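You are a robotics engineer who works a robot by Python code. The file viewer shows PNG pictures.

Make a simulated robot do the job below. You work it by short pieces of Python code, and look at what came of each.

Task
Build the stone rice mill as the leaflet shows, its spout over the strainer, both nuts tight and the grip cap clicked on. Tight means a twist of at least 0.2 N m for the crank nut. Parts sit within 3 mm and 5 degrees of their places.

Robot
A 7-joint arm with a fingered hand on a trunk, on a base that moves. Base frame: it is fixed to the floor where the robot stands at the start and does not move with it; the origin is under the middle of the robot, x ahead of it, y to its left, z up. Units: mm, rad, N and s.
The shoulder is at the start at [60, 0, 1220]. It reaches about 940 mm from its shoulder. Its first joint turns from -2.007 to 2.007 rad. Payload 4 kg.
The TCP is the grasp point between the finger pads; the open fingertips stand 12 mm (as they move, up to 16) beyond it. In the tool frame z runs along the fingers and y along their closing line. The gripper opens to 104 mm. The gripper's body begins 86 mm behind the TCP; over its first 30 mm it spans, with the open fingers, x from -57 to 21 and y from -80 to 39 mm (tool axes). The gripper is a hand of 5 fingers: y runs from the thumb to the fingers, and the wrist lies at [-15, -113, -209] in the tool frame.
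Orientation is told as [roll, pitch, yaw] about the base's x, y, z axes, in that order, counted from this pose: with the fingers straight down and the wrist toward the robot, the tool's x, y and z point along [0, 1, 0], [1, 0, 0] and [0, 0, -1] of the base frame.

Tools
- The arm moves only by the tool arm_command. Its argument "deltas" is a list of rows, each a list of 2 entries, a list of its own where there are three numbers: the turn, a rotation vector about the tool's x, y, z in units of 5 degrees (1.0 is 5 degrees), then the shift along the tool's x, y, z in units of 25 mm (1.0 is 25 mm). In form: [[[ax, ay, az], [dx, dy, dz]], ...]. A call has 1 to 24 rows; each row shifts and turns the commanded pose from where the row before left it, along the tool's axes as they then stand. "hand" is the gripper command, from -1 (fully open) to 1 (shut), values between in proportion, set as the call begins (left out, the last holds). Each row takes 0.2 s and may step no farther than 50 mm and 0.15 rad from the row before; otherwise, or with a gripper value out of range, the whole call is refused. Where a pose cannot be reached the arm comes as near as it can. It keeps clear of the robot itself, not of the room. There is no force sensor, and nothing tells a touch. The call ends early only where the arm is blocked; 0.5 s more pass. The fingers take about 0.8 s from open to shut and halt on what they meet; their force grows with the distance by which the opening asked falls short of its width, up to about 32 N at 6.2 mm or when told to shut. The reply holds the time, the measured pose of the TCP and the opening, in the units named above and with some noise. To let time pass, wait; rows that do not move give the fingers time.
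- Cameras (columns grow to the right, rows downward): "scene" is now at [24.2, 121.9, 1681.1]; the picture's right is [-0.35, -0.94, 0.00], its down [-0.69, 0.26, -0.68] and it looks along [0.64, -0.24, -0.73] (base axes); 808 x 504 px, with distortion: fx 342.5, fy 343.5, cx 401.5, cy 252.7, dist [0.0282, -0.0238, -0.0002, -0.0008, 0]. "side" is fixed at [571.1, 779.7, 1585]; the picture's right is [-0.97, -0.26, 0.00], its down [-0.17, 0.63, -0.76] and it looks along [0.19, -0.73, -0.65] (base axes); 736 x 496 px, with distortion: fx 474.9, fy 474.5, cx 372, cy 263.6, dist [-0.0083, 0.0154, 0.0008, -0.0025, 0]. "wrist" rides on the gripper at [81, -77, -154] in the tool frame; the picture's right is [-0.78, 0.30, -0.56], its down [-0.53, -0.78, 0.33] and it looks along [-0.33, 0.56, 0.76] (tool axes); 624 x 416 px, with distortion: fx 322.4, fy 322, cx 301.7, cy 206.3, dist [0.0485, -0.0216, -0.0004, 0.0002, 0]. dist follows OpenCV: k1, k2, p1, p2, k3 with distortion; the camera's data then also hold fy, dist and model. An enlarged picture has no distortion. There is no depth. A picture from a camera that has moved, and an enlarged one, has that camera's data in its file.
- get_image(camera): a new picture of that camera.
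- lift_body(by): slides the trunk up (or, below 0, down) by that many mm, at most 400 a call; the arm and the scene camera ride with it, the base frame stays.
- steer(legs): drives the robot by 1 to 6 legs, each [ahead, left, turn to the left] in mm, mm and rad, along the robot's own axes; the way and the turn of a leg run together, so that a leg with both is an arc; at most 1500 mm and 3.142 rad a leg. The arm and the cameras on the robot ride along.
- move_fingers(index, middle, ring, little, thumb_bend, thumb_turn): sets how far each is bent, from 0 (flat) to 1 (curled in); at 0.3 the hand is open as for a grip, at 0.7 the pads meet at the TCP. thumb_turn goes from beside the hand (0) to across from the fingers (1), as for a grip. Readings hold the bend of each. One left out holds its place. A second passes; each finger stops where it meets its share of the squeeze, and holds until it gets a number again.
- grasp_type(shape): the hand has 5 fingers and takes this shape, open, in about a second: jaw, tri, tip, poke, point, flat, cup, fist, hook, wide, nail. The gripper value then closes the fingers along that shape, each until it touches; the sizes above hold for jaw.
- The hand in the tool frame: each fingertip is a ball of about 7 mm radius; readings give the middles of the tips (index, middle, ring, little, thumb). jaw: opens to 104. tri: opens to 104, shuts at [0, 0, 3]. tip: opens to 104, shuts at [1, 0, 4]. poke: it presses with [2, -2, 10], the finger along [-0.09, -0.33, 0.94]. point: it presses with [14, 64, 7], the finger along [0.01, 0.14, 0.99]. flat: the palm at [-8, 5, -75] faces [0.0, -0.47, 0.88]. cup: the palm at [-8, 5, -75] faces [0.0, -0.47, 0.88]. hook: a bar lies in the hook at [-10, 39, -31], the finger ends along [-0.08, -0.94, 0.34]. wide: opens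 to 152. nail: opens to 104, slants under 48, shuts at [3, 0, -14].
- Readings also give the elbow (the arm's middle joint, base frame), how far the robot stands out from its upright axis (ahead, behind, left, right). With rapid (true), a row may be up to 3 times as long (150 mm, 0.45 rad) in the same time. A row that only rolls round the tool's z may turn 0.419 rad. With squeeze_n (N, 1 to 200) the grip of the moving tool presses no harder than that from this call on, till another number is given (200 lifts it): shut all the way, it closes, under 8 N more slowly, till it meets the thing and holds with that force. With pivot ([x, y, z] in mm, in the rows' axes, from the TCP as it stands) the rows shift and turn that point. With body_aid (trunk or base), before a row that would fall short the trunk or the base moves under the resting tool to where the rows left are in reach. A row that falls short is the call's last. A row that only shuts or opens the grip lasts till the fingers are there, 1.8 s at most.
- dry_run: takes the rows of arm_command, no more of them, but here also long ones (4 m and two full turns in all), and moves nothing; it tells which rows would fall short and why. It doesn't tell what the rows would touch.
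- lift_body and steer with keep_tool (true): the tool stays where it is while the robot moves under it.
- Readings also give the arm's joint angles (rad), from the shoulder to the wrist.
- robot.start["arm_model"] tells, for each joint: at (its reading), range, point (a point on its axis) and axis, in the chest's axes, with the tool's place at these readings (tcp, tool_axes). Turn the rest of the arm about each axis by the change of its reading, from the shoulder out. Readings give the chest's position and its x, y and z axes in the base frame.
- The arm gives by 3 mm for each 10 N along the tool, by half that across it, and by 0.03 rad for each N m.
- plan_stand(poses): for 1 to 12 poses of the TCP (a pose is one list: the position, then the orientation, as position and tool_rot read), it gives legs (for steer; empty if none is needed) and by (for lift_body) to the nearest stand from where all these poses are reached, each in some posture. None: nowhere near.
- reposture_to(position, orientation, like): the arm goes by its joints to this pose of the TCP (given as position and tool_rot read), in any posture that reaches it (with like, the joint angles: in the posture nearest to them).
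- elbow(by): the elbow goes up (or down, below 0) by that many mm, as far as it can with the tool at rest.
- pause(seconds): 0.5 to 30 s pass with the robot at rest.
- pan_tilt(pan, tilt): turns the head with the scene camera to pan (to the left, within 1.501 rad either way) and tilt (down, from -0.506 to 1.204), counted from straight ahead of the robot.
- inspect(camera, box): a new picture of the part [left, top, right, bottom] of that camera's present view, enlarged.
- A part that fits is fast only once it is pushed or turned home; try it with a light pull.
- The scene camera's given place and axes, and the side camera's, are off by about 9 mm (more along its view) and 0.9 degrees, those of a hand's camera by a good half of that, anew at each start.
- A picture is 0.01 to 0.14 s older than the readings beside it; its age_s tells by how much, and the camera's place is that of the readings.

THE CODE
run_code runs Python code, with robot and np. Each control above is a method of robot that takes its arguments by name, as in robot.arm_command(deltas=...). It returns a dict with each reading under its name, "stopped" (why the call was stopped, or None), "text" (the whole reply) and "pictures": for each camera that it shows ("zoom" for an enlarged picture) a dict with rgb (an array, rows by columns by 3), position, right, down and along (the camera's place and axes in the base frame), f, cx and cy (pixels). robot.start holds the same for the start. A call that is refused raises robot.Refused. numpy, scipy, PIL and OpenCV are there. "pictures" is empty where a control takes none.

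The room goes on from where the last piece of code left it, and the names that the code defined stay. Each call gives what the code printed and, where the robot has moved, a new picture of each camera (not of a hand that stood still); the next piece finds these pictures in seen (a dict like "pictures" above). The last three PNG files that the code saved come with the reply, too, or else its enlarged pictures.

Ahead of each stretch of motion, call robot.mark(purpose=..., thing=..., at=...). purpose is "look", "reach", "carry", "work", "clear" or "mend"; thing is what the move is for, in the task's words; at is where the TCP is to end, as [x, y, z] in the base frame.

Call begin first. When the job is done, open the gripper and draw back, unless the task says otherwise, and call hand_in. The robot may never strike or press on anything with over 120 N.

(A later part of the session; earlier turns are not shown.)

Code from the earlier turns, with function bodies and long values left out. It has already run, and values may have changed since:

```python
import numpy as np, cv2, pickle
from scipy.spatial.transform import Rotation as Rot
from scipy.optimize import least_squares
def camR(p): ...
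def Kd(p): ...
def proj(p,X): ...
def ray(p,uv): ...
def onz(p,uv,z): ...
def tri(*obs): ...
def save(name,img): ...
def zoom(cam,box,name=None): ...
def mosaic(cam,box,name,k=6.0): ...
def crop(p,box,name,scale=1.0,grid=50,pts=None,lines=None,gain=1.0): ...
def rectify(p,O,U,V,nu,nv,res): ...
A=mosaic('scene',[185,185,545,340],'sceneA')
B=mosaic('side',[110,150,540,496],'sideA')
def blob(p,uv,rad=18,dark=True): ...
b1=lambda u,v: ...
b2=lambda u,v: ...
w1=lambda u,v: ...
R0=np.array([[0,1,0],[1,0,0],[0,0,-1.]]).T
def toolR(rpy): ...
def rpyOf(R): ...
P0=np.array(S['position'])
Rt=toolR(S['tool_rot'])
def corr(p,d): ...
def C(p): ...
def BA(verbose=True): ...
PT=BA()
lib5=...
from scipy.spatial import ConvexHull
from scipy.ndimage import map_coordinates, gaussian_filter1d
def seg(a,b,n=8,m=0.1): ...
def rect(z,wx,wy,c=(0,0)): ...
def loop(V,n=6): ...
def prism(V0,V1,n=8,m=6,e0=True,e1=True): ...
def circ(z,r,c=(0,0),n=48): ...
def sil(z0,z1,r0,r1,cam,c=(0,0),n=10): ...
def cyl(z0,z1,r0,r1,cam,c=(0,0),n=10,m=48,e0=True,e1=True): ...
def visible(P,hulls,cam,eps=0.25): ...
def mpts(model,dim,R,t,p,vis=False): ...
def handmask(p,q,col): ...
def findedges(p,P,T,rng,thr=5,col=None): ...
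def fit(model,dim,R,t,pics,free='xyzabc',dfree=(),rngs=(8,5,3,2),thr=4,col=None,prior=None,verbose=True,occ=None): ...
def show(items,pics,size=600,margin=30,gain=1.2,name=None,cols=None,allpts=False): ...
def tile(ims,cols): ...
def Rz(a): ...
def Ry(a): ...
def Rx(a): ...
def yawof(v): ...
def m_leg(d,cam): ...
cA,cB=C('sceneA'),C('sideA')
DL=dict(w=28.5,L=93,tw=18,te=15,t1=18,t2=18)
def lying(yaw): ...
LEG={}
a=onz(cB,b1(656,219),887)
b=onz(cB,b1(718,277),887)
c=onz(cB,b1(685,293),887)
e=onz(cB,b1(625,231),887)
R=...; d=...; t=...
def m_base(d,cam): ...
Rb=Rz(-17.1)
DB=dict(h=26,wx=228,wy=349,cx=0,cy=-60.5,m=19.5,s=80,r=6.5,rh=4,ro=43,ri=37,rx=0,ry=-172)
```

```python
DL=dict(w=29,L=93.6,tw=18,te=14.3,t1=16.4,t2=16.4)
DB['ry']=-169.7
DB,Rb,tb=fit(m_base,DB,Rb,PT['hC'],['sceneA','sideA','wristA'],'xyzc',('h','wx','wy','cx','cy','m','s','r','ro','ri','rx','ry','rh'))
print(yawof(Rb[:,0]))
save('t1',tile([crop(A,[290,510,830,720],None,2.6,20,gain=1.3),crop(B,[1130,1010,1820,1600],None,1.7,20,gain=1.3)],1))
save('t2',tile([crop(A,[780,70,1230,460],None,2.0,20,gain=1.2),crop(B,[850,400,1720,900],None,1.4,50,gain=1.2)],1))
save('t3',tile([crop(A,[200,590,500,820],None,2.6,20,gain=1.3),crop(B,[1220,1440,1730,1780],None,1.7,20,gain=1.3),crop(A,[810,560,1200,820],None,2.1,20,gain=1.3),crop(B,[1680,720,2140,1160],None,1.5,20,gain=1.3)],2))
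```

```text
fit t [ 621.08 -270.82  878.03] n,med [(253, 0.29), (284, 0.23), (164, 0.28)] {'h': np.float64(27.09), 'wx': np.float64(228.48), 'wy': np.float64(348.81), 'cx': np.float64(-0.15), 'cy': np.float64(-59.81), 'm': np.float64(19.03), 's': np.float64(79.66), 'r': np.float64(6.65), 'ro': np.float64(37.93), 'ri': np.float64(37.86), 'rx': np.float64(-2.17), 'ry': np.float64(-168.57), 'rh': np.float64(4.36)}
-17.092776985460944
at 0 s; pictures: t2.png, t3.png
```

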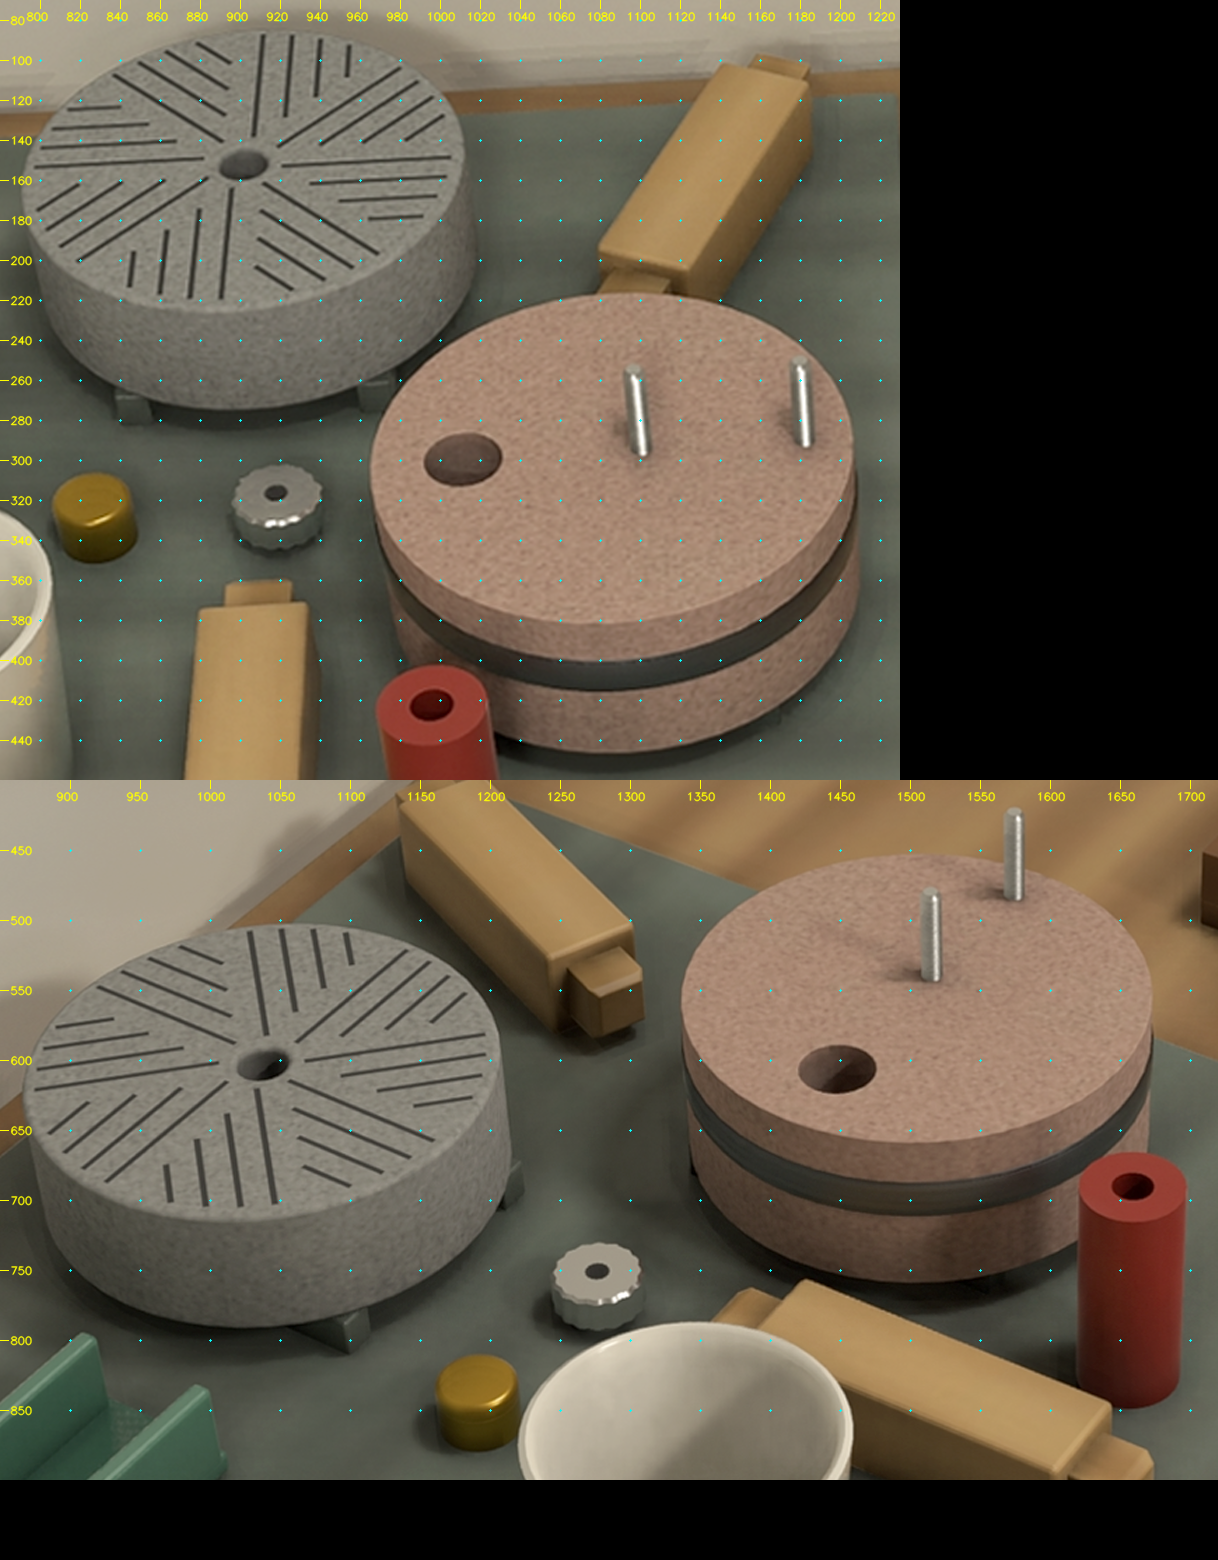

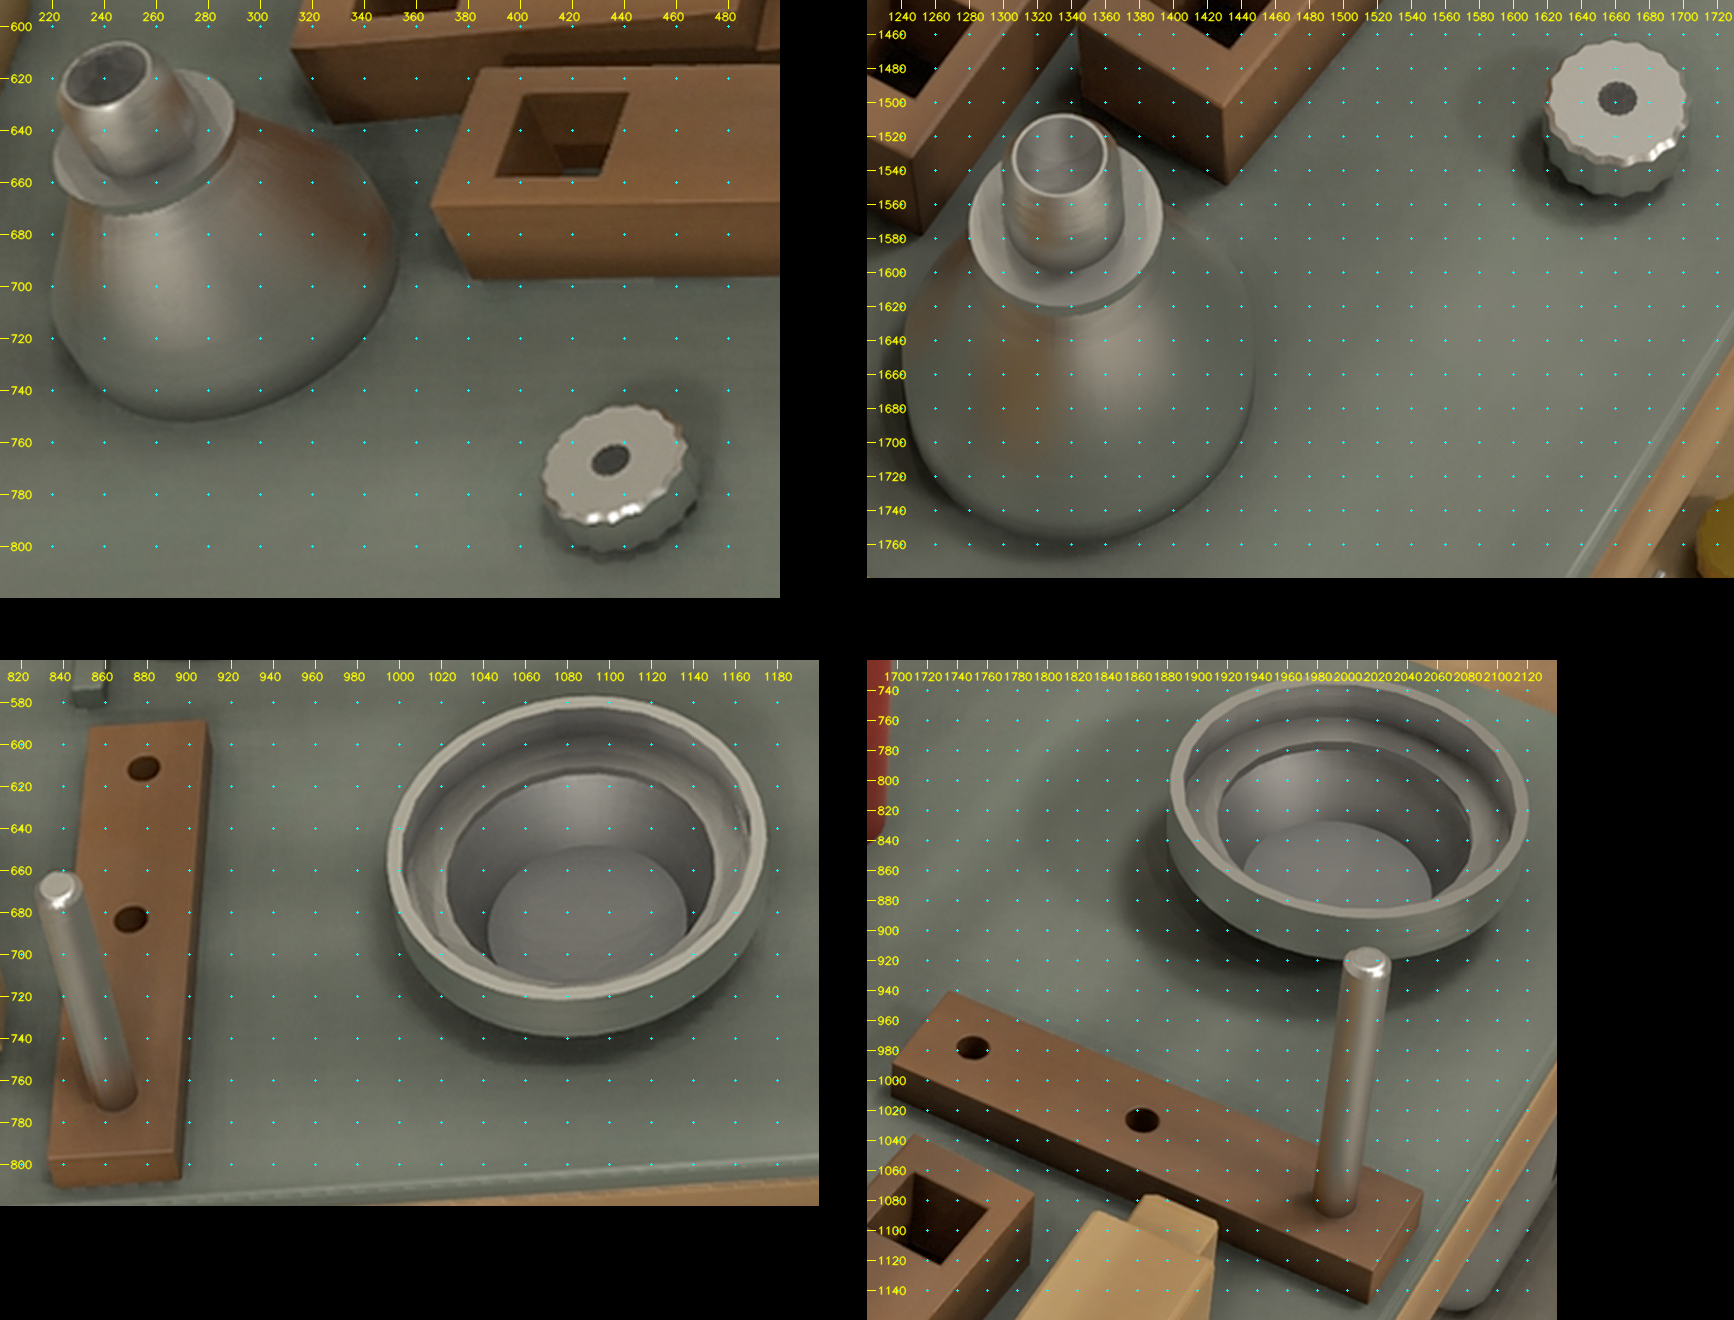

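```python
lib6=r'''
def m_beam(d,cam):
    L,w,h,nw,nd=d['L'],d['w'],d['h'],d['nw'],d['nd']; out=[]
    for s in(1,-1):
        c=(s*(L/2+nw/2)/2,0); lx=L/2-nw/2
        V0=rect(-h/2,lx,w,c); V1=rect(h/2,lx,w,c)
        E=[loop(V1,(10,5,10,5))]
        for sy in(1,-1):
            E+=[seg([s*L/2,sy*w/2,-h/2],[s*L/2,sy*w/2,h/2],4),seg([s*nw/2,sy*w/2,h/2-nd],[s*nw/2,sy*w/2,h/2],3)]
        E+=[seg([s*L/2,-w/2,-h/2],[s*L/2,w/2,-h/2],5),loop(rect(h/2,d['m'],d['m'],(s*d['s'],0)),5),loop(rect(-h/2,d['m'],d['m'],(s*d['s'],0)),5)]
        out.append((np.vstack(E),np.vstack([V0,V1])))
    E=[seg([-L/2,sy*w/2,-h/2],[L/2,sy*w/2,-h/2],24,0.03) for sy in(1,-1)]+[seg([-nw/2,sy*w/2,h/2-nd],[nw/2,sy*w/2,h/2-nd],5) for sy in(1,-1)]+[circ(h/2-nd,d['r'],n=16),circ(-h/2,d['r'],n=16)]
    out.append((np.vstack(E),np.vstack([rect(-h/2,L,w),rect(h/2-nd,L,w)])))
    return out
def m_axle(d,cam):
    L,r=d['L'],d['r']; return [cyl(-L/2+3,L/2-3,r,r,cam,n=40,e0=False,e1=False),cyl(-L/2,-L/2+3,r-2,r,cam,n=2,m=12,e1=False),cyl(L/2-3,L/2,r,r-2,cam,n=2,m=12,e0=False)]
def m_lstone(d,cam): return [cyl(-d['h'],0,d['r'],d['r'],cam,n=8,m=72),(circ(0,d['rh'],n=20),None)]
def m_ustone(d,cam):
    out=[cyl(-d['h'],0,d['r'],d['r'],cam,n=8,m=72),(circ(0,d['rf'],(d['xf'],0),n=24),None)]
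    for k in('x1','x2'): out.append(cyl(0,d['hs'],d['rs'],d['rs'],cam,(d[k],0),n=8,m=10))
    return out
def m_cup(d,cam): return [cyl(0,d['h'],d['r0'],d['r1'],cam,n=14,m=60),(circ(d['h'],d['ri'],n=60),None)]
def m_strainer(d,cam): return [cyl(-d['h'],0,d['r'],d['r'],cam,n=3,m=60),(circ(0,d['ri'],n=60),None)]
def m_basin(d,cam):
    out=[cyl(0,d['h'],d['r0'],d['r'],cam,n=4,m=120),(circ(d['h'],d['ri'],n=120),None),(circ(d['h'],d['rh'],n=20)*0+circ(d['hf'],d['rh'],n=20),None)]
    for s in(1,-1):
        out.append(prism(rect(d['zs0'],d['xs']-d['r'],d['ts'],((d['xs']+d['r'])/2,s*(d['ws']-d['ts'])/2)),rect(d['zs'],d['xs']-d['r'],d['ts'],((d['xs']+d['r'])/2,s*(d['ws']-d['ts'])/2)),3,(8,1,8,1)))
    return out
def m_crank(d,cam):
    c=((d['xa']+d['xb'])/2,0); L=d['xb']-d['xa']
    return [prism(rect(-d['h'],L,d['w'],c),rect(0,L,d['w'],c),3,(16,5,16,5)),(circ(0,d['r'],n=16),None),(circ(0,d['r'],(d['x2'],0),n=16),None),cyl(0,d['hp'],d['rp'],d['rp'],cam,(d['xp'],0),n=16,m=12)]
def m_ring(d,cam): return [cyl(-d['h'],0,d['r'],d['r'],cam,n=max(3,int(d.get('n',3))),m=40),(circ(0,d['ri'],n=16),None)]
def m_cyl(d,cam): return [cyl(-d['h'],0,d['r'],d['r'],cam,n=5,m=32)]
def m_funnel(d,cam):
    # origin on the collar's seat, z toward the mouth
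    return [cyl(-d['hs'],0,d['rs0'],d['rs'],cam,n=5,m=24),cyl(0,d['hc'],d['rc'],d['rc'],cam,n=1,m=32),cyl(d['hc'],d['h1'],d['r1'],d['rm'],cam,n=10,m=40,e0=False,e1=False),cyl(d['h1'],d['H'],d['rm'],d['rm'],cam,n=3,m=48,e0=False)]
'''
open('lib6.py','w').write(lib6); exec(lib6)
AB=['sceneA','sideA']; PART={}
print(tri((cA,(367,668)),(cB,(1430,1503))),tri((cA,(385,616)),(cB,(1346,1456))),tri((cA,(782,664)),(cB,(1791,1076))))
print('axle',tri((cA,(190,492)),(cB,b1(437,903))),tri((cA,(594,469)),(cB,b1(680,633))))
print('cup',tri((cA,(727.5,372)),(cB,b1(737,478))),'str',tri((cA,(1085,650)),(cB,b1(1100,446))),'cap',tri((cA,(826,320)),(cB,(1191,833))),'fun',tri((cA,(241,619)),(cB,(1333,1531))),tri((cA,(256,644)),(cB,(1337,1571))),onz(cA,(286,700),858))
print('studs',tri((cA,(1096,254)),(cB,(1515,479))),tri((cA,(1179.5,250)),(cB,(1574,422))),tri((cA,(1101.5,297)),(cB,(1516,541))),tri((cA,(1183,292)),(cB,(1574,484))))
print('spout',tri((cA,(748,203)),(cB,b1(503,439))),tri((cA,(741,248)),(cB,b1(550,461))))
```

```text
(array([729.95, 333.02, 881.26]), array([0.2, 0.2])) (array([758.9 , 323.08, 880.87]), array([1.1, 1.1])) (array([661.09, 147.16, 880.94]), array([0., 0.]))
axle (array([890.64, 414.19, 871.49]), array([0.1, 0.1])) (array([831.52, 215.04, 870.5 ]), array([0.2, 0.2]))
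cup (array([818.7 , 135.5 , 926.58]), array([0., 0.])) str (array([611.5 ,  10.34, 888.38]), array([0.3, 0.3])) cap (array([898.25,  77.05, 871.18]), array([0.3, 0.3])) fun (array([742.99, 374.55, 923.45]), array([0.1, 0.1])) (array([742.9 , 374.61, 904.52]), array([0.1, 0.1])) [745.13 377.05 858.  ]
studs (array([812.01, -61.58, 948.87]), array([0., 0.])) (array([ 799.71, -103.77,  948.46]), array([0.2, 0.2])) (array([811.97, -62.31, 918.24]), array([0.5, 0.5])) (array([ 799.75, -104.31,  918.05]), array([0.3, 0.3]))
spout (array([995.15,  99.92, 886.83]), array([0.5, 0.5])) (array([957.12, 111.16, 886.59]), array([0.8, 0.8]))
at 0 s; pictures: none, as the robot has not moved
```

```python
def F(name,model,dim,R,t,free,dfree,pics=AB,rngs=(10,7,4,3,2),**k):
    print(name,end=' '); d,R,t=fit(model,dim,R,t,pics,free,dfree,rngs=rngs,**k); PART[name]=(model,d,R,t); return d,R,t
DBm=dict(L=198,w=31,h=23.5,nw=32,nd=11.8,m=19.3,s=79.7,r=6.6)
for n,c,y in(('beamN',(710,235),69.7),('beamF',(767.5,256),74.5)):
    d,R,t=F(n,m_beam,DBm,Rz(y),[*c,869.4],'xyzc',('L','w','h','nw','nd','m','s','r')); print(yawof(R[:,0]))
d,R,t=F('axle',m_axle,dict(L=209,r=6),lying(73.5),[861,314.6,871],'xyzc',('L','r')); print(yawof(R[:,2]))
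F('lstone',m_lstone,dict(h=42,r=65,rh=7),np.eye(3),[982.3,7.8,908],'xyz',('h','r','rh'))
d,R,t=F('ustone',m_ustone,dict(h=52,r=65,rf=10.5,xf=-41,x1=7,x2=51,hs=30.5,rs=2.7),Rz(-106.5),[814,-55.5,918.6],'xyzc',('h','r','rf','xf','x1','x2','hs','rs')); print(yawof(R[:,0]))
F('cup',m_cup,dict(h=69,r0=35,r1=40,ri=37),np.eye(3),[818.7,135.5,857.7],'xyz',('h','r0','r1','ri'))
F('strainer',m_strainer,dict(h=14,r=42,ri=39),np.eye(3),[611.5,10.3,888.4],'xyz',('h','r','ri'))
d,R,t=F('basin',m_basin,dict(h=30,r0=102,r=103,ri=99,rh=7,hf=6.5,zs0=0,zs=29,xs=157,ts=4,ws=42),Rz(-107.3),[1022.5,255,857.7],'xyzc',('h','r0','r','ri','rh','hf','xs','ws','zs')); print(yawof(R[:,0]))
d,R,t=F('crank',m_crank,dict(xa=-14,xb=107,w=28,h=12,r=4,x2=43.7,xp=91,hp=75,rp=5),Rz(163.2),[684.8,96.5,870],'xyzc',('xa','xb','w','h','r','x2','xp','hp','rp')); print(yawof(R[:,0]))
F('grip',m_ring,dict(h=66,r=14,ri=5.7,n=14),np.eye(3),[737.3,16.1,923.8],'xyz',('h','r','ri'))
F('nutA',m_ring,dict(h=14,r=12.5,ri=3.3),np.eye(3),[881.9,27.9,872.4],'xyz',('h','r','ri'),rngs=(5,3,2))
F('nutB',m_ring,dict(h=14,r=12.5,ri=3.3),np.eye(3),[667.1,309.5,873],'xyz',('h','r','ri'),rngs=(5,3,2))
F('cap',m_cyl,dict(h=14,r=11),np.eye(3),[898.3,77,871.5],'xyz',('h','r'),rngs=(5,3,2))
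F('funnel',m_funnel,dict(hs=19,rs0=8.5,rs=10,hc=3,rc=16,r1=15,h1=39,rm=30,H=46.8),Rx(180),[743,374.6,904.5],'xyz',('hs','rs0','rs','hc','rc','r1','h1','rm','H'),rngs=(6,4,3,2))
ks=list(PART)
save('f1',tile([show([PART[k]],AB,420) for k in ks[:6]],2)); save('f2',tile([show([PART[k]],AB,380) for k in ks[6:]],2))
```

```text
beamN fit t [710.15 235.07 869.92] n,med [(166, 0.17), (174, 0.22)] {'L': np.float64(198.72), 'w': np.float64(31.67), 'h': np.float64(23.34), 'nw': np.float64(33.33), 'nd': np.float64(12.07), 'm': np.float64(19.57), 's': np.float64(79.61), 'r': np.float64(6.64)}
69.60762159446615
beamF fit t [767.35 255.96 869.72] n,med [(166, 0.19), (175, 0.21)] {'L': np.float64(198.48), 'w': np.float64(31.55), 'h': np.float64(23.36), 'nw': np.float64(33.34), 'nd': np.float64(12.02), 'm': np.float64(19.51), 's': np.float64(79.59), 'r': np.float64(6.64)}
75.2443110602656
axle fit t [861.77 314.62 870.51] n,med [(98, 0.36), (107, 0.53)] {'L': np.float64(207.93), 'r': np.float64(5.74)}
73.15307469401532
lstone fit t [982.45   8.03 907.83] n,med [(142, 0.36), (143, 0.5)] {'h': np.float64(37.4), 'r': np.float64(64.44), 'rh': np.float64(6.89)}
ustone fit t [814.26 -54.23 919.39] n,med [(214, 0.2), (210, 0.42)] {'h': np.float64(49.26), 'r': np.float64(64.52), 'rf': np.float64(10.37), 'xf': np.float64(-39.7), 'x1': np.float64(8.32), 'x2': np.float64(52.0), 'hs': np.float64(26.59), 'rs': np.float64(0.89)}
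-107.51350233199405
cup fit t [818.74 135.44 859.53] n,med [(176, 0.12), (173, 0.23)] {'h': np.float64(67.77), 'r0': np.float64(33.58), 'r1': np.float64(39.74), 'ri': np.float64(39.76)}
strainer fit t [611.58   9.66 887.63] n,med [(127, 0.48), (117, 0.49)] {'h': np.float64(14.1), 'r': np.float64(41.27), 'ri': np.float64(41.23)}
basin fit t [1022.56  255.27  855.58] n,med [(334, 0.4), (331, 0.33)] {'h': np.float64(30.91), 'r0': np.float64(100.54), 'r': np.float64(104.5), 'ri': np.float64(98.45), 'rh': np.float64(7.0), 'hf': np.float64(6.5), 'xs': np.float64(156.62), 'ws': np.float64(41.62), 'zs': np.float64(31.8)}
-106.91251833082916
crank fit t [684.8   96.53 869.9 ] n,med [(151, 0.17), (147, 0.15)] {'xa': np.float64(-13.73), 'xb': np.float64(107.34), 'w': np.float64(27.65), 'h': np.float64(11.38), 'r': np.float64(3.73), 'x2': np.float64(43.79), 'xp': np.float64(91.5), 'hp': np.float64(75.45), 'rp': np.float64(4.96)}
163.1326073542374
grip fit t [737.4   15.95 923.68] n,med [(107, 0.26), (103, 0.2)] {'h': np.float64(65.61), 'r': np.float64(13.8), 'ri': np.float64(5.33)}
nutA fit t [881.88  27.93 871.51] n,med [(85, 0.61), (69, 0.52)] {'h': np.float64(12.75), 'r': np.float64(12.38), 'ri': np.float64(2.93)}
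nutB fit t [667.12 309.47 873.  ] n,med [(83, 0.25), (74, 0.36)] {'h': np.float64(14.14), 'r': np.float64(11.5), 'ri': np.float64(3.24)}
cap fit t [898.33  77.16 872.19] n,med [(60, 0.34), (58, 0.44)] {'h': np.float64(14.97), 'r': np.float64(10.64)}
funnel fit t [742.92 374.59 905.67] n,med [(133, 0.16), (114, 0.2)] {'hs': np.float64(18.61), 'rs0': np.float64(7.25), 'rs': np.float64(9.54), 'hc': np.float64(2.83), 'rc': np.float64(15.44), 'r1': np.float64(12.23), 'h1': np.float64(35.96), 'rm': np.float64(28.8), 'H': np.float64(48.0)}
at 0 s; pictures: f1.png, f2.png
```

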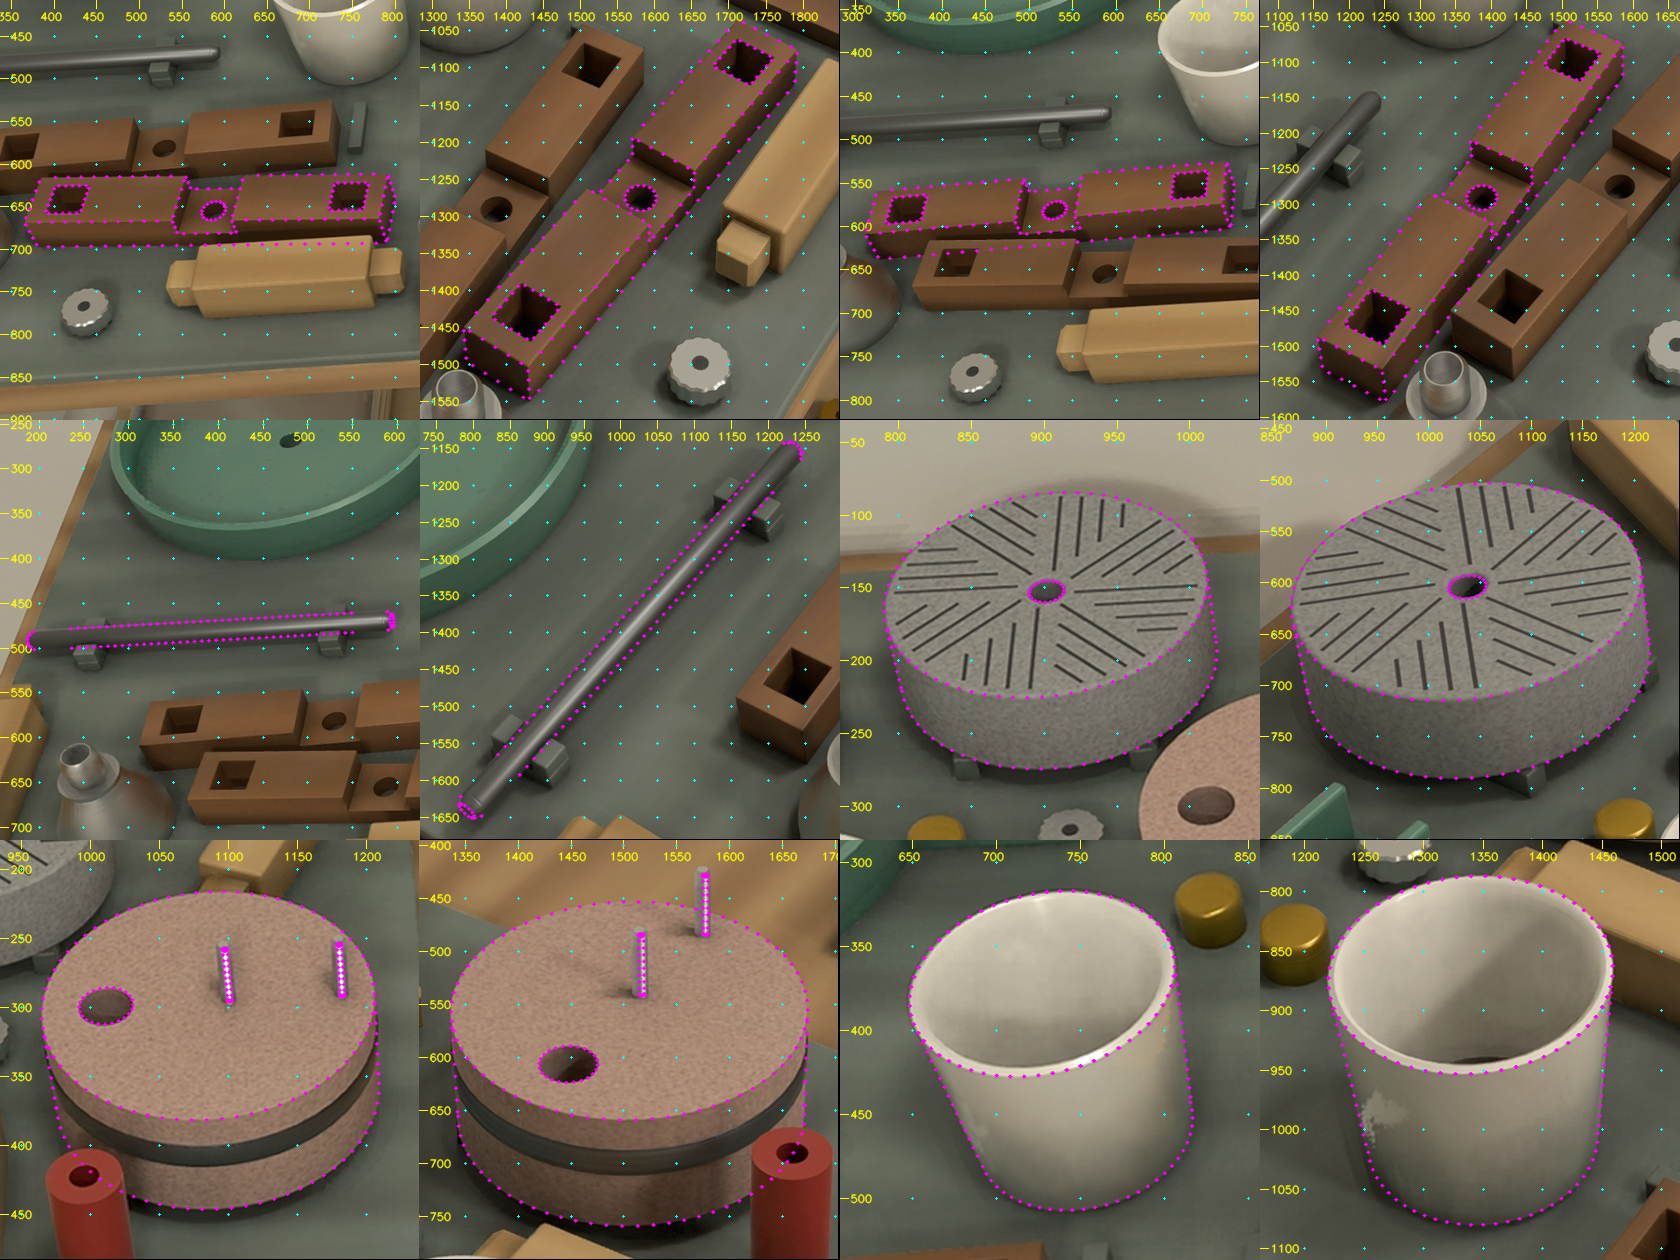

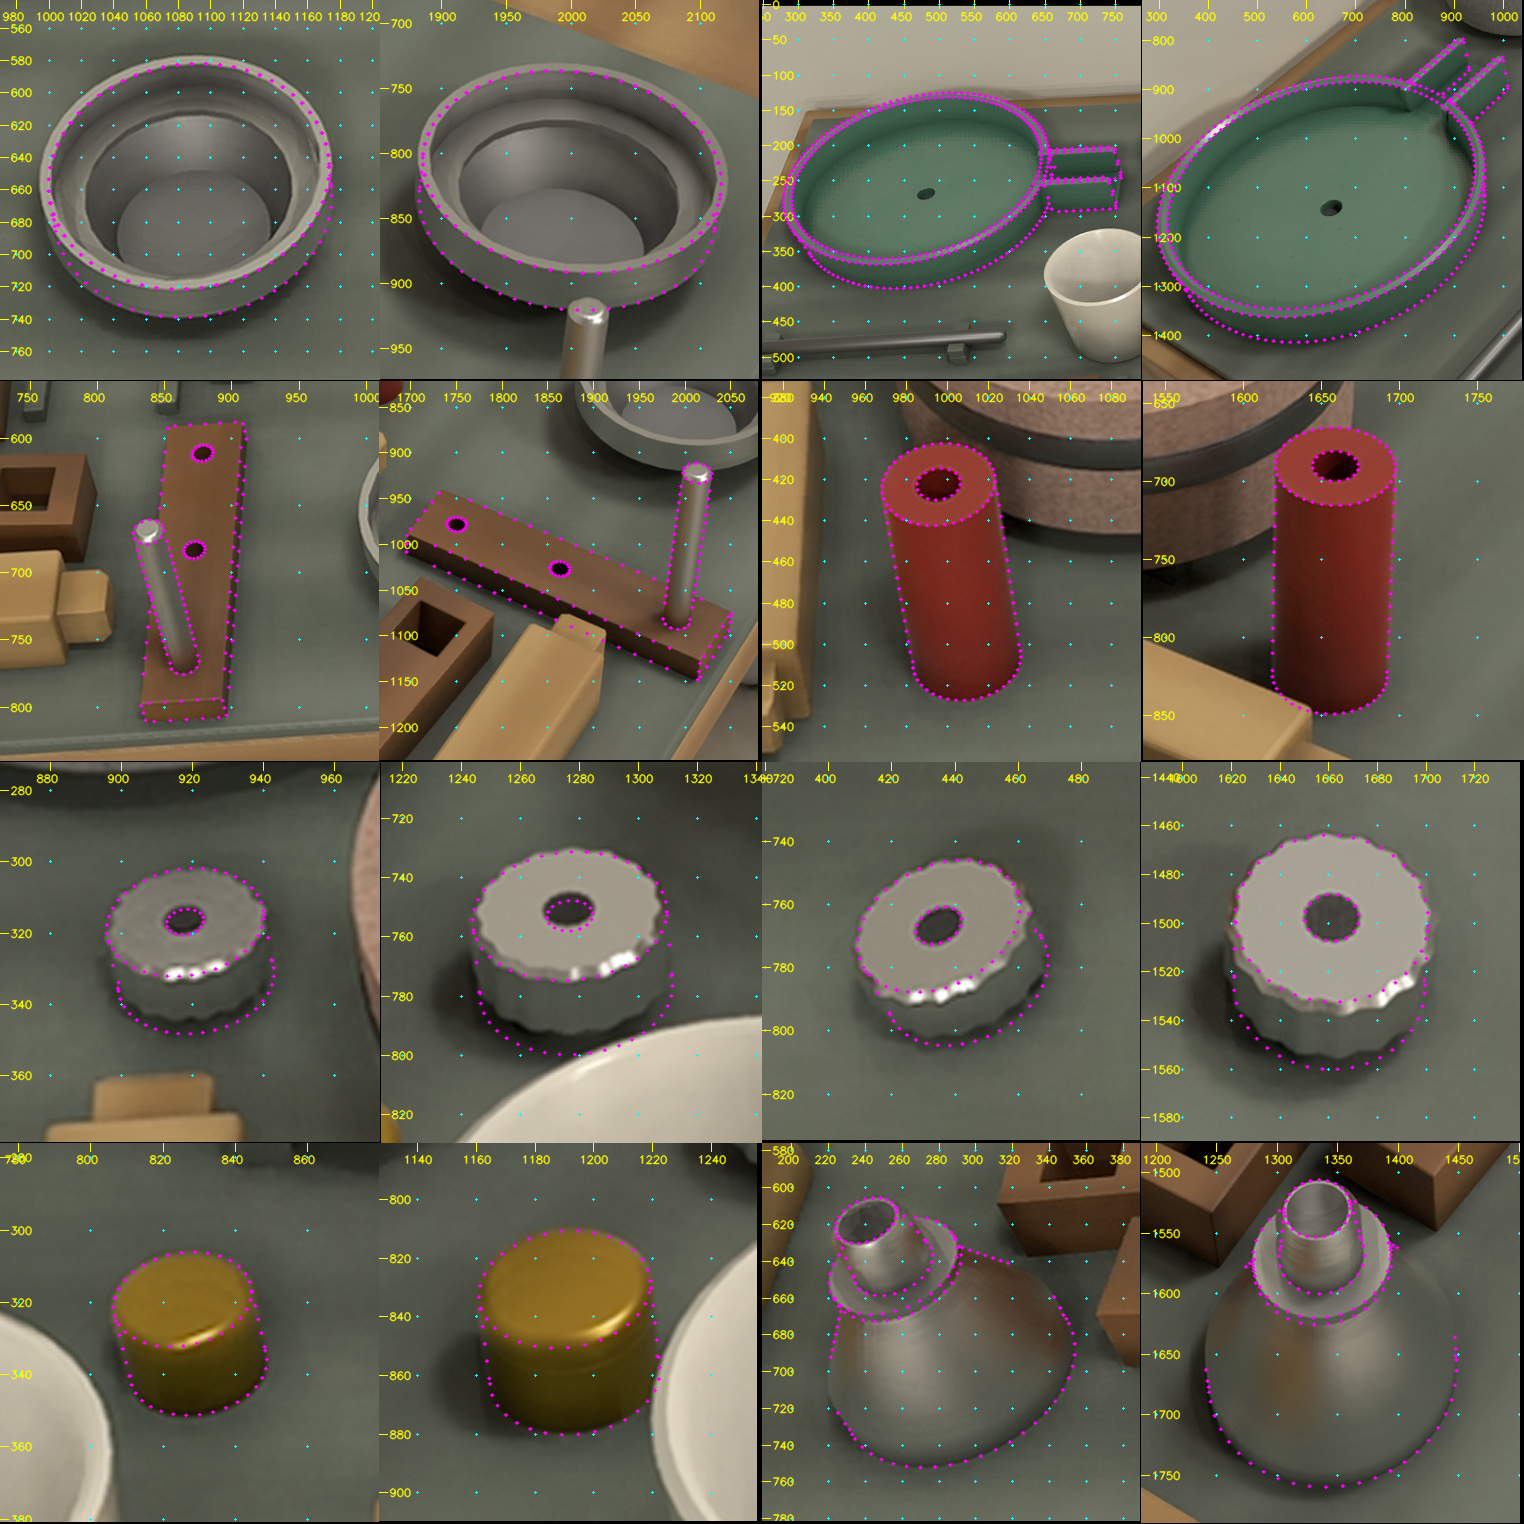

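```python
cL,cW=C('leafA'),C('wristA'); l1=lambda u,v:(u/1.2,v/1.2)
T=lambda X:Rt.T@(X-P0)
for n,o in [('iDIP',[(cL,(359.5,607)),(cW,w1(1022,543)),(cA,(1662,357))]),('iPIP',[(cL,(399.5,549)),(cW,w1(1083,507)),(cA,(1674,329))]),('tIP',[(cL,(678,619)),(cW,w1(875,1078)),(cA,(1820,542))])]:
    X,e=tri(*o); print(n,T(X),e)
def onplane(p,uv,n,X0):
    d=ray(p,uv)[0]; return p['position']+d*((X0-p['position'])@n)/(d@n)
for n,uv,x in [('iMCP',l1(563,510),14),('mPIP',l1(413,607),-3),('mDIP',l1(388,697),-3),('tMCP',l1(797,625),0),('tMCPl',l1(760,628),0),('tMCPr',l1(841,628),0),('tbase',l1(790,490),0),('tbl',l1(735,530),0),('tbr',l1(846,530),0),('back',l1(560,430),-10),('back2',l1(700,350),-10)]:
    print(n,T(onplane(cL,uv,Rt[:,0],P0+x*Rt[:,0])))
H=mosaic('side',[510,20,690,170],'handA'); crop(H,[0,0,H['rgb'].shape[1],H['rgb'].shape[0]],'h1',1.2,100,gain=1.4,pts=proj(C(H),P0+np.array([[81,-77,-154],[-15,-113,-209],[0,0,0],[-8,5,-75]])@Rt.T))
lib7=r'''
AM=robot.start['arm_model']; Q0=np.array(AM['at']); AX=np.array(AM['axis']); AX/=np.linalg.norm(AX,axis=1,keepdims=True); PJ=np.array(AM['point']); RNG=np.array(AM['range'])
TA=np.array(AM['tool_axes']).T; u_,s_,v_=np.linalg.svd(TA); TA=u_@v_; TC=np.array(AM['tcp'])
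def rod(a,t):
    K=np.array([[0,-a[2],a[1]],[a[2],0,-a[0]],[-a[1],a[0],0]]); return np.eye(3)+np.sin(t)*K+(1-np.cos(t))*K@K
def fk(q,full=False):
    R=np.eye(3); t=np.zeros(3); P=[]; A_=[]
    for i in range(7):
        P.append(R@PJ[i]+t); A_.append(R@AX[i]); Ri=rod(AX[i],q[i]-Q0[i]); t=R@(PJ[i]-Ri@PJ[i])+t; R=R@Ri
    p=R@TC+t
    return (p,R@TA,np.array(P),np.array(A_)) if full else (p,R@TA)
def ik(p,R,q,it=60,w=None):
    q=np.array(q,float)
    for _ in range(it):
        p1,R1,P,A_=fk(q,True); e=np.r_[(p-p1)/300,Rot.from_matrix(R@R1.T).as_rotvec()]
        if np.abs(e).max()<1e-4: break
        J=np.vstack([np.cross(A_,p1-P).T/300,A_.T]); act=np.ones(7)
        for _2 in range(3):
            Ja=J*act; dq=Ja.T@np.linalg.solve(Ja@Ja.T+1e-3*np.eye(6),e)
            bad=((q<=RNG[:,0]+1e-6)&(dq<0))|((q>=RNG[:,1]-1e-6)&(dq>0))
            if not bad.any(): break
            act[bad]=0
        q=np.clip(q+dq*min(1,0.4/max(np.abs(dq).max(),1e-9)),RNG[:,0],RNG[:,1])
    p1,R1=fk(q); return q,np.linalg.norm(p-p1)+300*np.linalg.norm(Rot.from_matrix(R@R1.T).as_rotvec())
TY=-17.09; RT=Rz(TY)
def uv(X): return RT.T@np.array(X,float)
def W(u,v,z): return RT@np.array([u,v,z],float)
'''
open('lib7.py','w').write(lib7); exec(lib7)
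print(fk(Q0,True)); print('J7 axis in tool',TA.T@AX[6],'wrist in tool',TA.T@(PJ[5]-TC))
for k in PART: print(k,uv(PART[k][3]))
for k in LEG: print(k,uv(LEG[k][2]))
print(uv(tb),uv(PT['matNR']),uv(PT['matFR']),uv(PT['tabFL']), uv(onz(cA,(18,885),851)), uv(onz(cA,(1300,797),851)),uv(onz(cA,(40,872),857.7)))
```

```text
iDIP [ 13.43  52.45 -10.9 ] [0.  0.2 0.2]
iPIP [ 16.46  44.04 -35.29] [0.1 0.5 0.5]
tIP [  9.66 -52.53 -17.98] [0.4 0.3 0.4]
iMCP [ 14.    31.19 -80.16]
mPIP [ -3.    63.87 -40.15]
mDIP [ -3.    65.22 -11.54]
tMCP [ -0.   -40.79 -48.  ]
tMCPl [  0.   -31.28 -45.98]
tMCPr [ -0.   -52.56 -48.45]
tbase [  0.   -28.48 -86.51]
tbl [  0.   -17.23 -73.68]
tbr [  0.   -45.98 -76.78]
back [-10.    34.54 -93.4 ]
back2 [ -10.      3.26 -119.09]
(array([ 428.5, -209.9, -100.8]), array([[ 0.,  1.,  0.],
       [ 1., -0.,  0.],
       [ 0.,  0., -1.]]), array([[  59.1,    0. ,  -99.8],
       [  59. ,    0. ,    0.2],
       [  76.8,  -15.7,  102.4],
       [ 118.5,  -52.4,  341.1],
       [ 181.3, -107.7,  266.6],
       [ 314.7, -225. ,  108.3],
       [ 356.9, -225. ,   52.4]]), array([[ 0.  ,  0.  , -1.  ],
       [ 0.66,  0.75,  0.  ],
       [ 0.17, -0.15,  0.97],
       [ 0.66,  0.75,  0.  ],
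       [ 0.56, -0.49, -0.67],
       [ 0.79,  0.09,  0.6 ],
       [ 0.6 ,  0.  , -0.8 ]]))
J7 axis in tool [0.  0.6 0.8] wrist in tool [ -15.01 -113.46 -209.29]
beamN [609.71 433.39 869.92]
beamF [658.24 470.16 869.72]
axle [731.26 553.98 870.51]
lstone [936.71 296.39 907.83]
ustone [794.24 187.45 919.39]
cup [742.79 370.07 859.53]
strainer [581.73 188.96 887.63]
basin [902.39 544.51 855.58]
crank [626.19 293.52 869.9 ]
grip [700.15 231.95 923.68]
nutA [834.73 285.86 871.51]
nutB [546.71 491.86 873.  ]
cap [835.99 337.75 872.19]
funnel [600.04 576.37 905.67]
near [558.32 383.4  873.01]
mid [729.08 285.8  872.7 ]
left [626.38 648.9  872.32]
far [954.05 162.57 872.  ]
[673.25 -76.35 878.03] [515.49 100.7  857.68] [1018.61  103.2   857.68] [1041.31  683.36  846.14] [510.52 677.86 851.  ] [516.18  91.61 851.  ] [512.4  665.79 857.7 ]
at 0 s; pictures: h1.png
```

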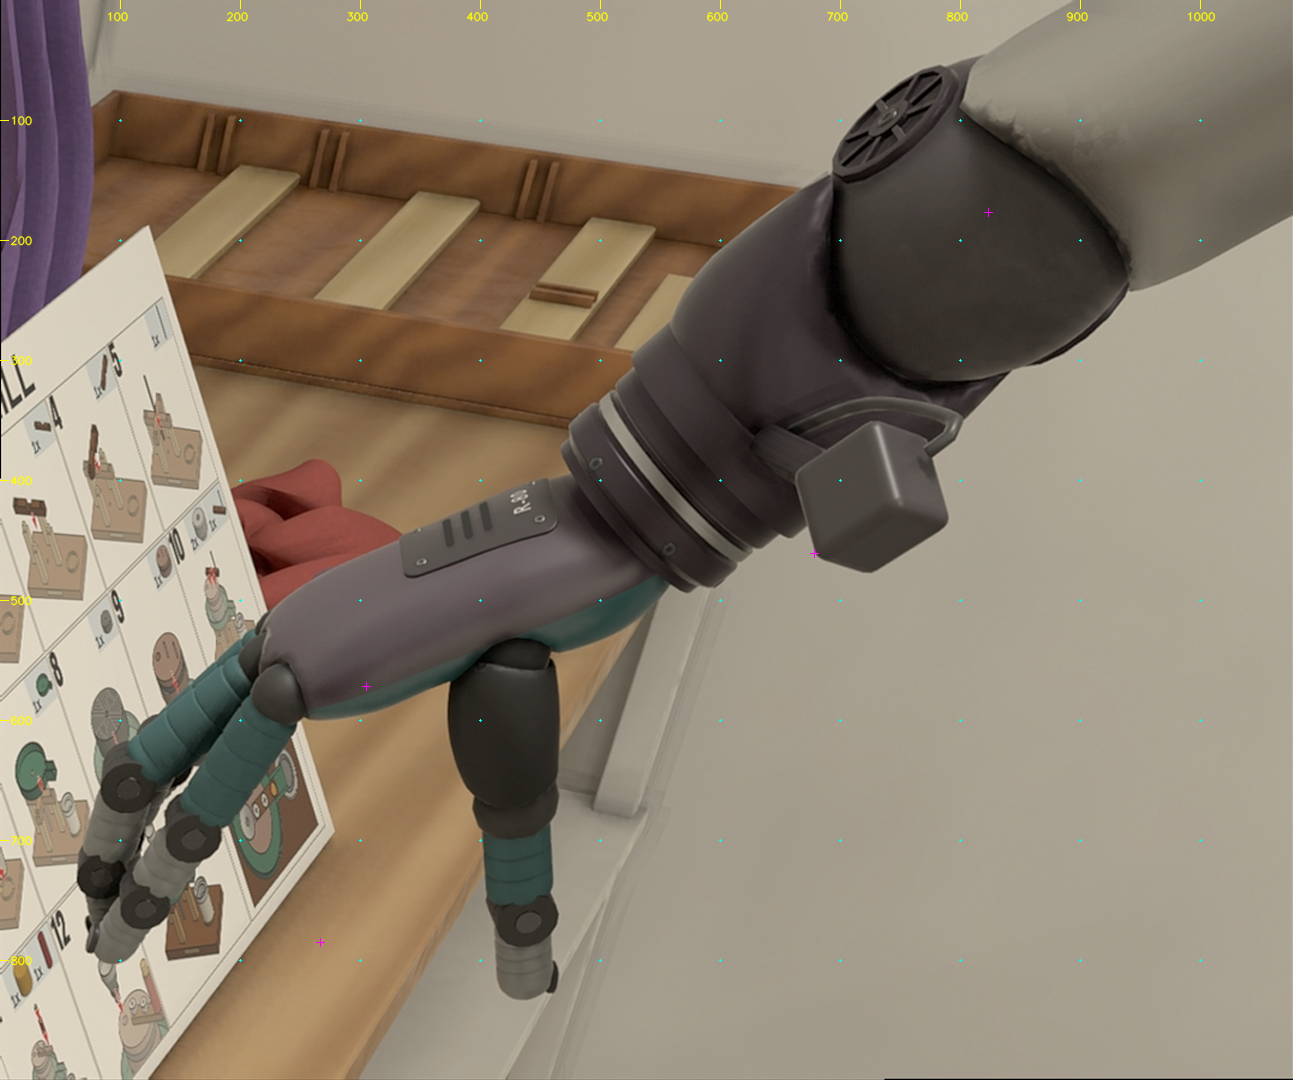

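```python
def Rpick(ang,al):
    """bar lies along direction ang (table deg) = its later 'down' end; hand leans al deg toward the other end"""
    d=Rz(TY+ang)@[1,0,0]; up=np.array([0,0,1.]); a=np.radians(al)
    x=-np.cos(a)*d-np.sin(a)*up; z=np.sin(a)*d-np.cos(a)*up; return np.c_[x,np.cross(z,x),z]
def Rside(psi,al):
    f=Rz(TY+psi)@[1,0,0]; up=np.array([0,0,1.]); a=np.radians(al)
    z=np.cos(a)*f-np.sin(a)*up; x=np.sin(a)*f+np.cos(a)*up; return np.c_[x,np.cross(z,x),z]
def Rdown(psi): return Rz(TY+psi)@R0
def allik(p,R,st,n=24):
    """all postures by the elbow's swivel"""
    Rc=Rz(TY+st[2]); o=W(st[0],st[1],st[3]); pc=Rc.T@(p-o); Rr=Rc.T@R; out=[]
    w=pc+Rr@[-15,-113.5,-209.3]-[59,0,0]
    if np.linalg.norm(w)>698: return []
    az=-np.arctan2(w[1],w[0])
    for j3 in(-1.2,-0.6,0,0.6,1.2):
        for j5,j6 in((0,0.7),(0,-0.7),(1.5,0.7),(-1.5,0.7),(1.5,-0.7),(-1.5,-0.7)):
            for j7 in(-1.5,1.5):
                q,e=ik(pc,Rr,[np.clip(az-j3*0.7,-1.9,1.9),0.8,j3,1.5,j5,j6,j7],25)
                if e<0.5: out.append(q)
    return out
KP={'pk mid45':(W(700,286,877),Rpick(0,45)),'pk left25':(W(606,649,875),Rpick(0,25)),'pk left0b':(W(646,649,875),Rpick(180,0)),'pk far25':(W(935,171,875),Rpick(-24,25)),
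'pk near a':(W(558,400,876),Rpick(-90,25)),'pk near b':(W(558,365,876),Rpick(90,25)),
'F psi0':(W(753,-76,950),Rside(0,30)),'R psi0':(W(673,-156,950),Rside(0,30)),'N psi0':(W(593,-76,950),Rside(0,30)),'F psi90':(W(753,-76,950),Rside(90,45)),'L psi90':(W(673,4,950),Rside(90,45)),'F psi-90':(W(753,-76,950),Rside(-90,45)),
'lstone':(W(937,296,890),Rdown(0)),'basin':(W(805,545,875),Rdown(0))}
import time
t0=time.time()
for st in[(190,200,0,1219),(190,100,0,1219)]:
    print(st)
    for k,(p,R) in KP.items():
        Rc=Rz(TY+st[2]); o=W(st[0],st[1],st[3]); pc=Rc.T@(p-o); Rr=Rc.T@R
        p0,R0_=fk(Q0); q=Q0.copy(); rv=Rot.from_matrix(Rr@R0_.T).as_rotvec()
        for s in np.linspace(0,1,15)[1:]: q,e=ik(p0+(pc-p0)*s,Rot.from_rotvec(rv*s).as_matrix()@R0_,q)
        print('  ',k,q,round(e,1),'wrist d',round(np.linalg.norm(pc+Rr@[-15,-113.5,-209.3]-[59,0,0])),'elbow',fk(q,True)[2][3].round())
print(time.time()-t0)
```

```text
(190, 200, 0, 1219)
   pk mid45 [-1.    1.84 -1.15  2.04  2.86  1.75 -3.  ] 17.3 wrist d 364 elbow [240. 285. -93.]
   pk left25 [-1.2   1.11 -0.42  1.7   2.5   0.53 -3.  ] 0.0 wrist d 463 elbow [171. 293. 155.]
   pk left0b [-0.91  1.64  0.44  0.28  2.36 -1.81 -0.52] 0.0 wrist d 693 elbow [272. 277. -24.]
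   pk far25 [ 0.29  1.29  0.22  1.09  0.96  0.46 -2.4 ] 0.0 wrist d 599 elbow [381. -98.  97.]
   pk near a [-1.63  1.21 -0.75  2.03  2.86 -0.19 -1.76] 0.0 wrist d 368 elbow [ 38. 327. 123.]
   pk near b [ 0.27  1.18  0.61  1.72 -0.12  0.97 -3.  ] 0.0 wrist d 456 elbow [371. -85. 135.]
   F psi0 [-0.66  2.71 -1.77  1.94  2.86  0.84  1.04] 7.2 wrist d 397 elbow [ 176.   91. -317.]
   R psi0 [ 1.4   1.13  0.54  1.99  2.86  1.06 -2.36] 105.2 wrist d 382 elbow [ 114. -312.  149.]
   N psi0 [ 1.7   1.44  0.73  2.3   2.86  1.23 -2.86] 0.0 wrist d 286 elbow [  14. -344.   45.]
   F psi90 [ 0.87  1.25  0.06  1.09  1.04  1.16 -1.2 ] 0.0 wrist d 599 elbow [ 273. -254.  111.]
   L psi90 [ 0.92  1.05  0.1   1.59  1.15  1.01 -1.51] 0.0 wrist d 489 elbow [ 242. -242.  174.]
   F psi-90 [-0.    1.42 -0.49  0.82  2.86 -1.55  0.13] 0.0 wrist d 642 elbow [405.   2.  54.]
   lstone [-0.45  1.3  -0.59  1.12  1.21  0.32 -0.64] 0.0 wrist d 592 elbow [363. 146.  93.]
   basin [-0.19  1.38  0.81  1.25  1.26 -0.87 -1.43] 0.0 wrist d 568 elbow [396.  65.  68.]
(190, 100, 0, 1219)
   pk mid45 [-1.22  1.69 -1.06  2.02  2.86  1.46 -3.  ] 10.4 wrist d 370 elbow [178. 326. -40.]
   pk left25 [-1.13  1.17 -0.21  1.38  2.45  0.23 -2.99] 0.0 wrist d 540 elbow [196. 292. 136.]
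   pk left0b [-1.05  1.72  0.24  0.03  2.58 -1.82 -0.55] 84.8 wrist d 777 elbow [232. 299. -53.]
   pk far25 [ 0.1   1.27  0.17  1.13  1.14  0.35 -2.42] 0.0 wrist d 590 elbow [391. -33. 105.]
   pk near a [-1.61  1.19 -0.66  1.75  2.86 -0.49 -1.75] 0.0 wrist d 448 elbow [ 45. 325. 129.]
   pk near b [-0.04  1.17  0.51  1.61  0.13  0.95 -3.  ] 0.0 wrist d 486 elbow [380.  14. 138.]
   F psi0 [-1.12  2.53 -1.46  2.04  2.64  0.73  1.09] 0.0 wrist d 367 elbow [ 148.  181. -286.]
   R psi0 [ 1.6   1.66  0.87  2.15  2.86  1.27 -3.  ] 34.0 wrist d 327 elbow [  50. -349.  -30.]
   N psi0 [ 1.54  1.68  0.73  2.43  2.86  1.61 -3.  ] 0.0 wrist d 244 elbow [  69. -348.  -36.]
   F psi90 [ 0.8   1.12  0.14  1.42  1.16  0.95 -1.35] 0.0 wrist d 531 elbow [ 278. -226.  153.]
   L psi90 [ 0.85  0.98  0.2   1.84  1.35  0.83 -1.68] 0.0 wrist d 423 elbow [ 250. -219.  195.]
   F psi-90 [-0.14  1.37 -0.4   0.89  2.86 -1.62  0.28] 0.0 wrist d 632 elbow [398.  49.  70.]
   lstone [-0.13  1.3   0.37  1.    1.92 -0.45 -2.  ] 0.0 wrist d 614 elbow [393.  43.  94.]
   basin [-0.46  1.46  0.76  0.89  1.47 -0.9  -1.57] 0.0 wrist d 632 elbow [371. 155.  38.]
0.7375319004058838
at 0 s; pictures: none, as the robot has not moved
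```

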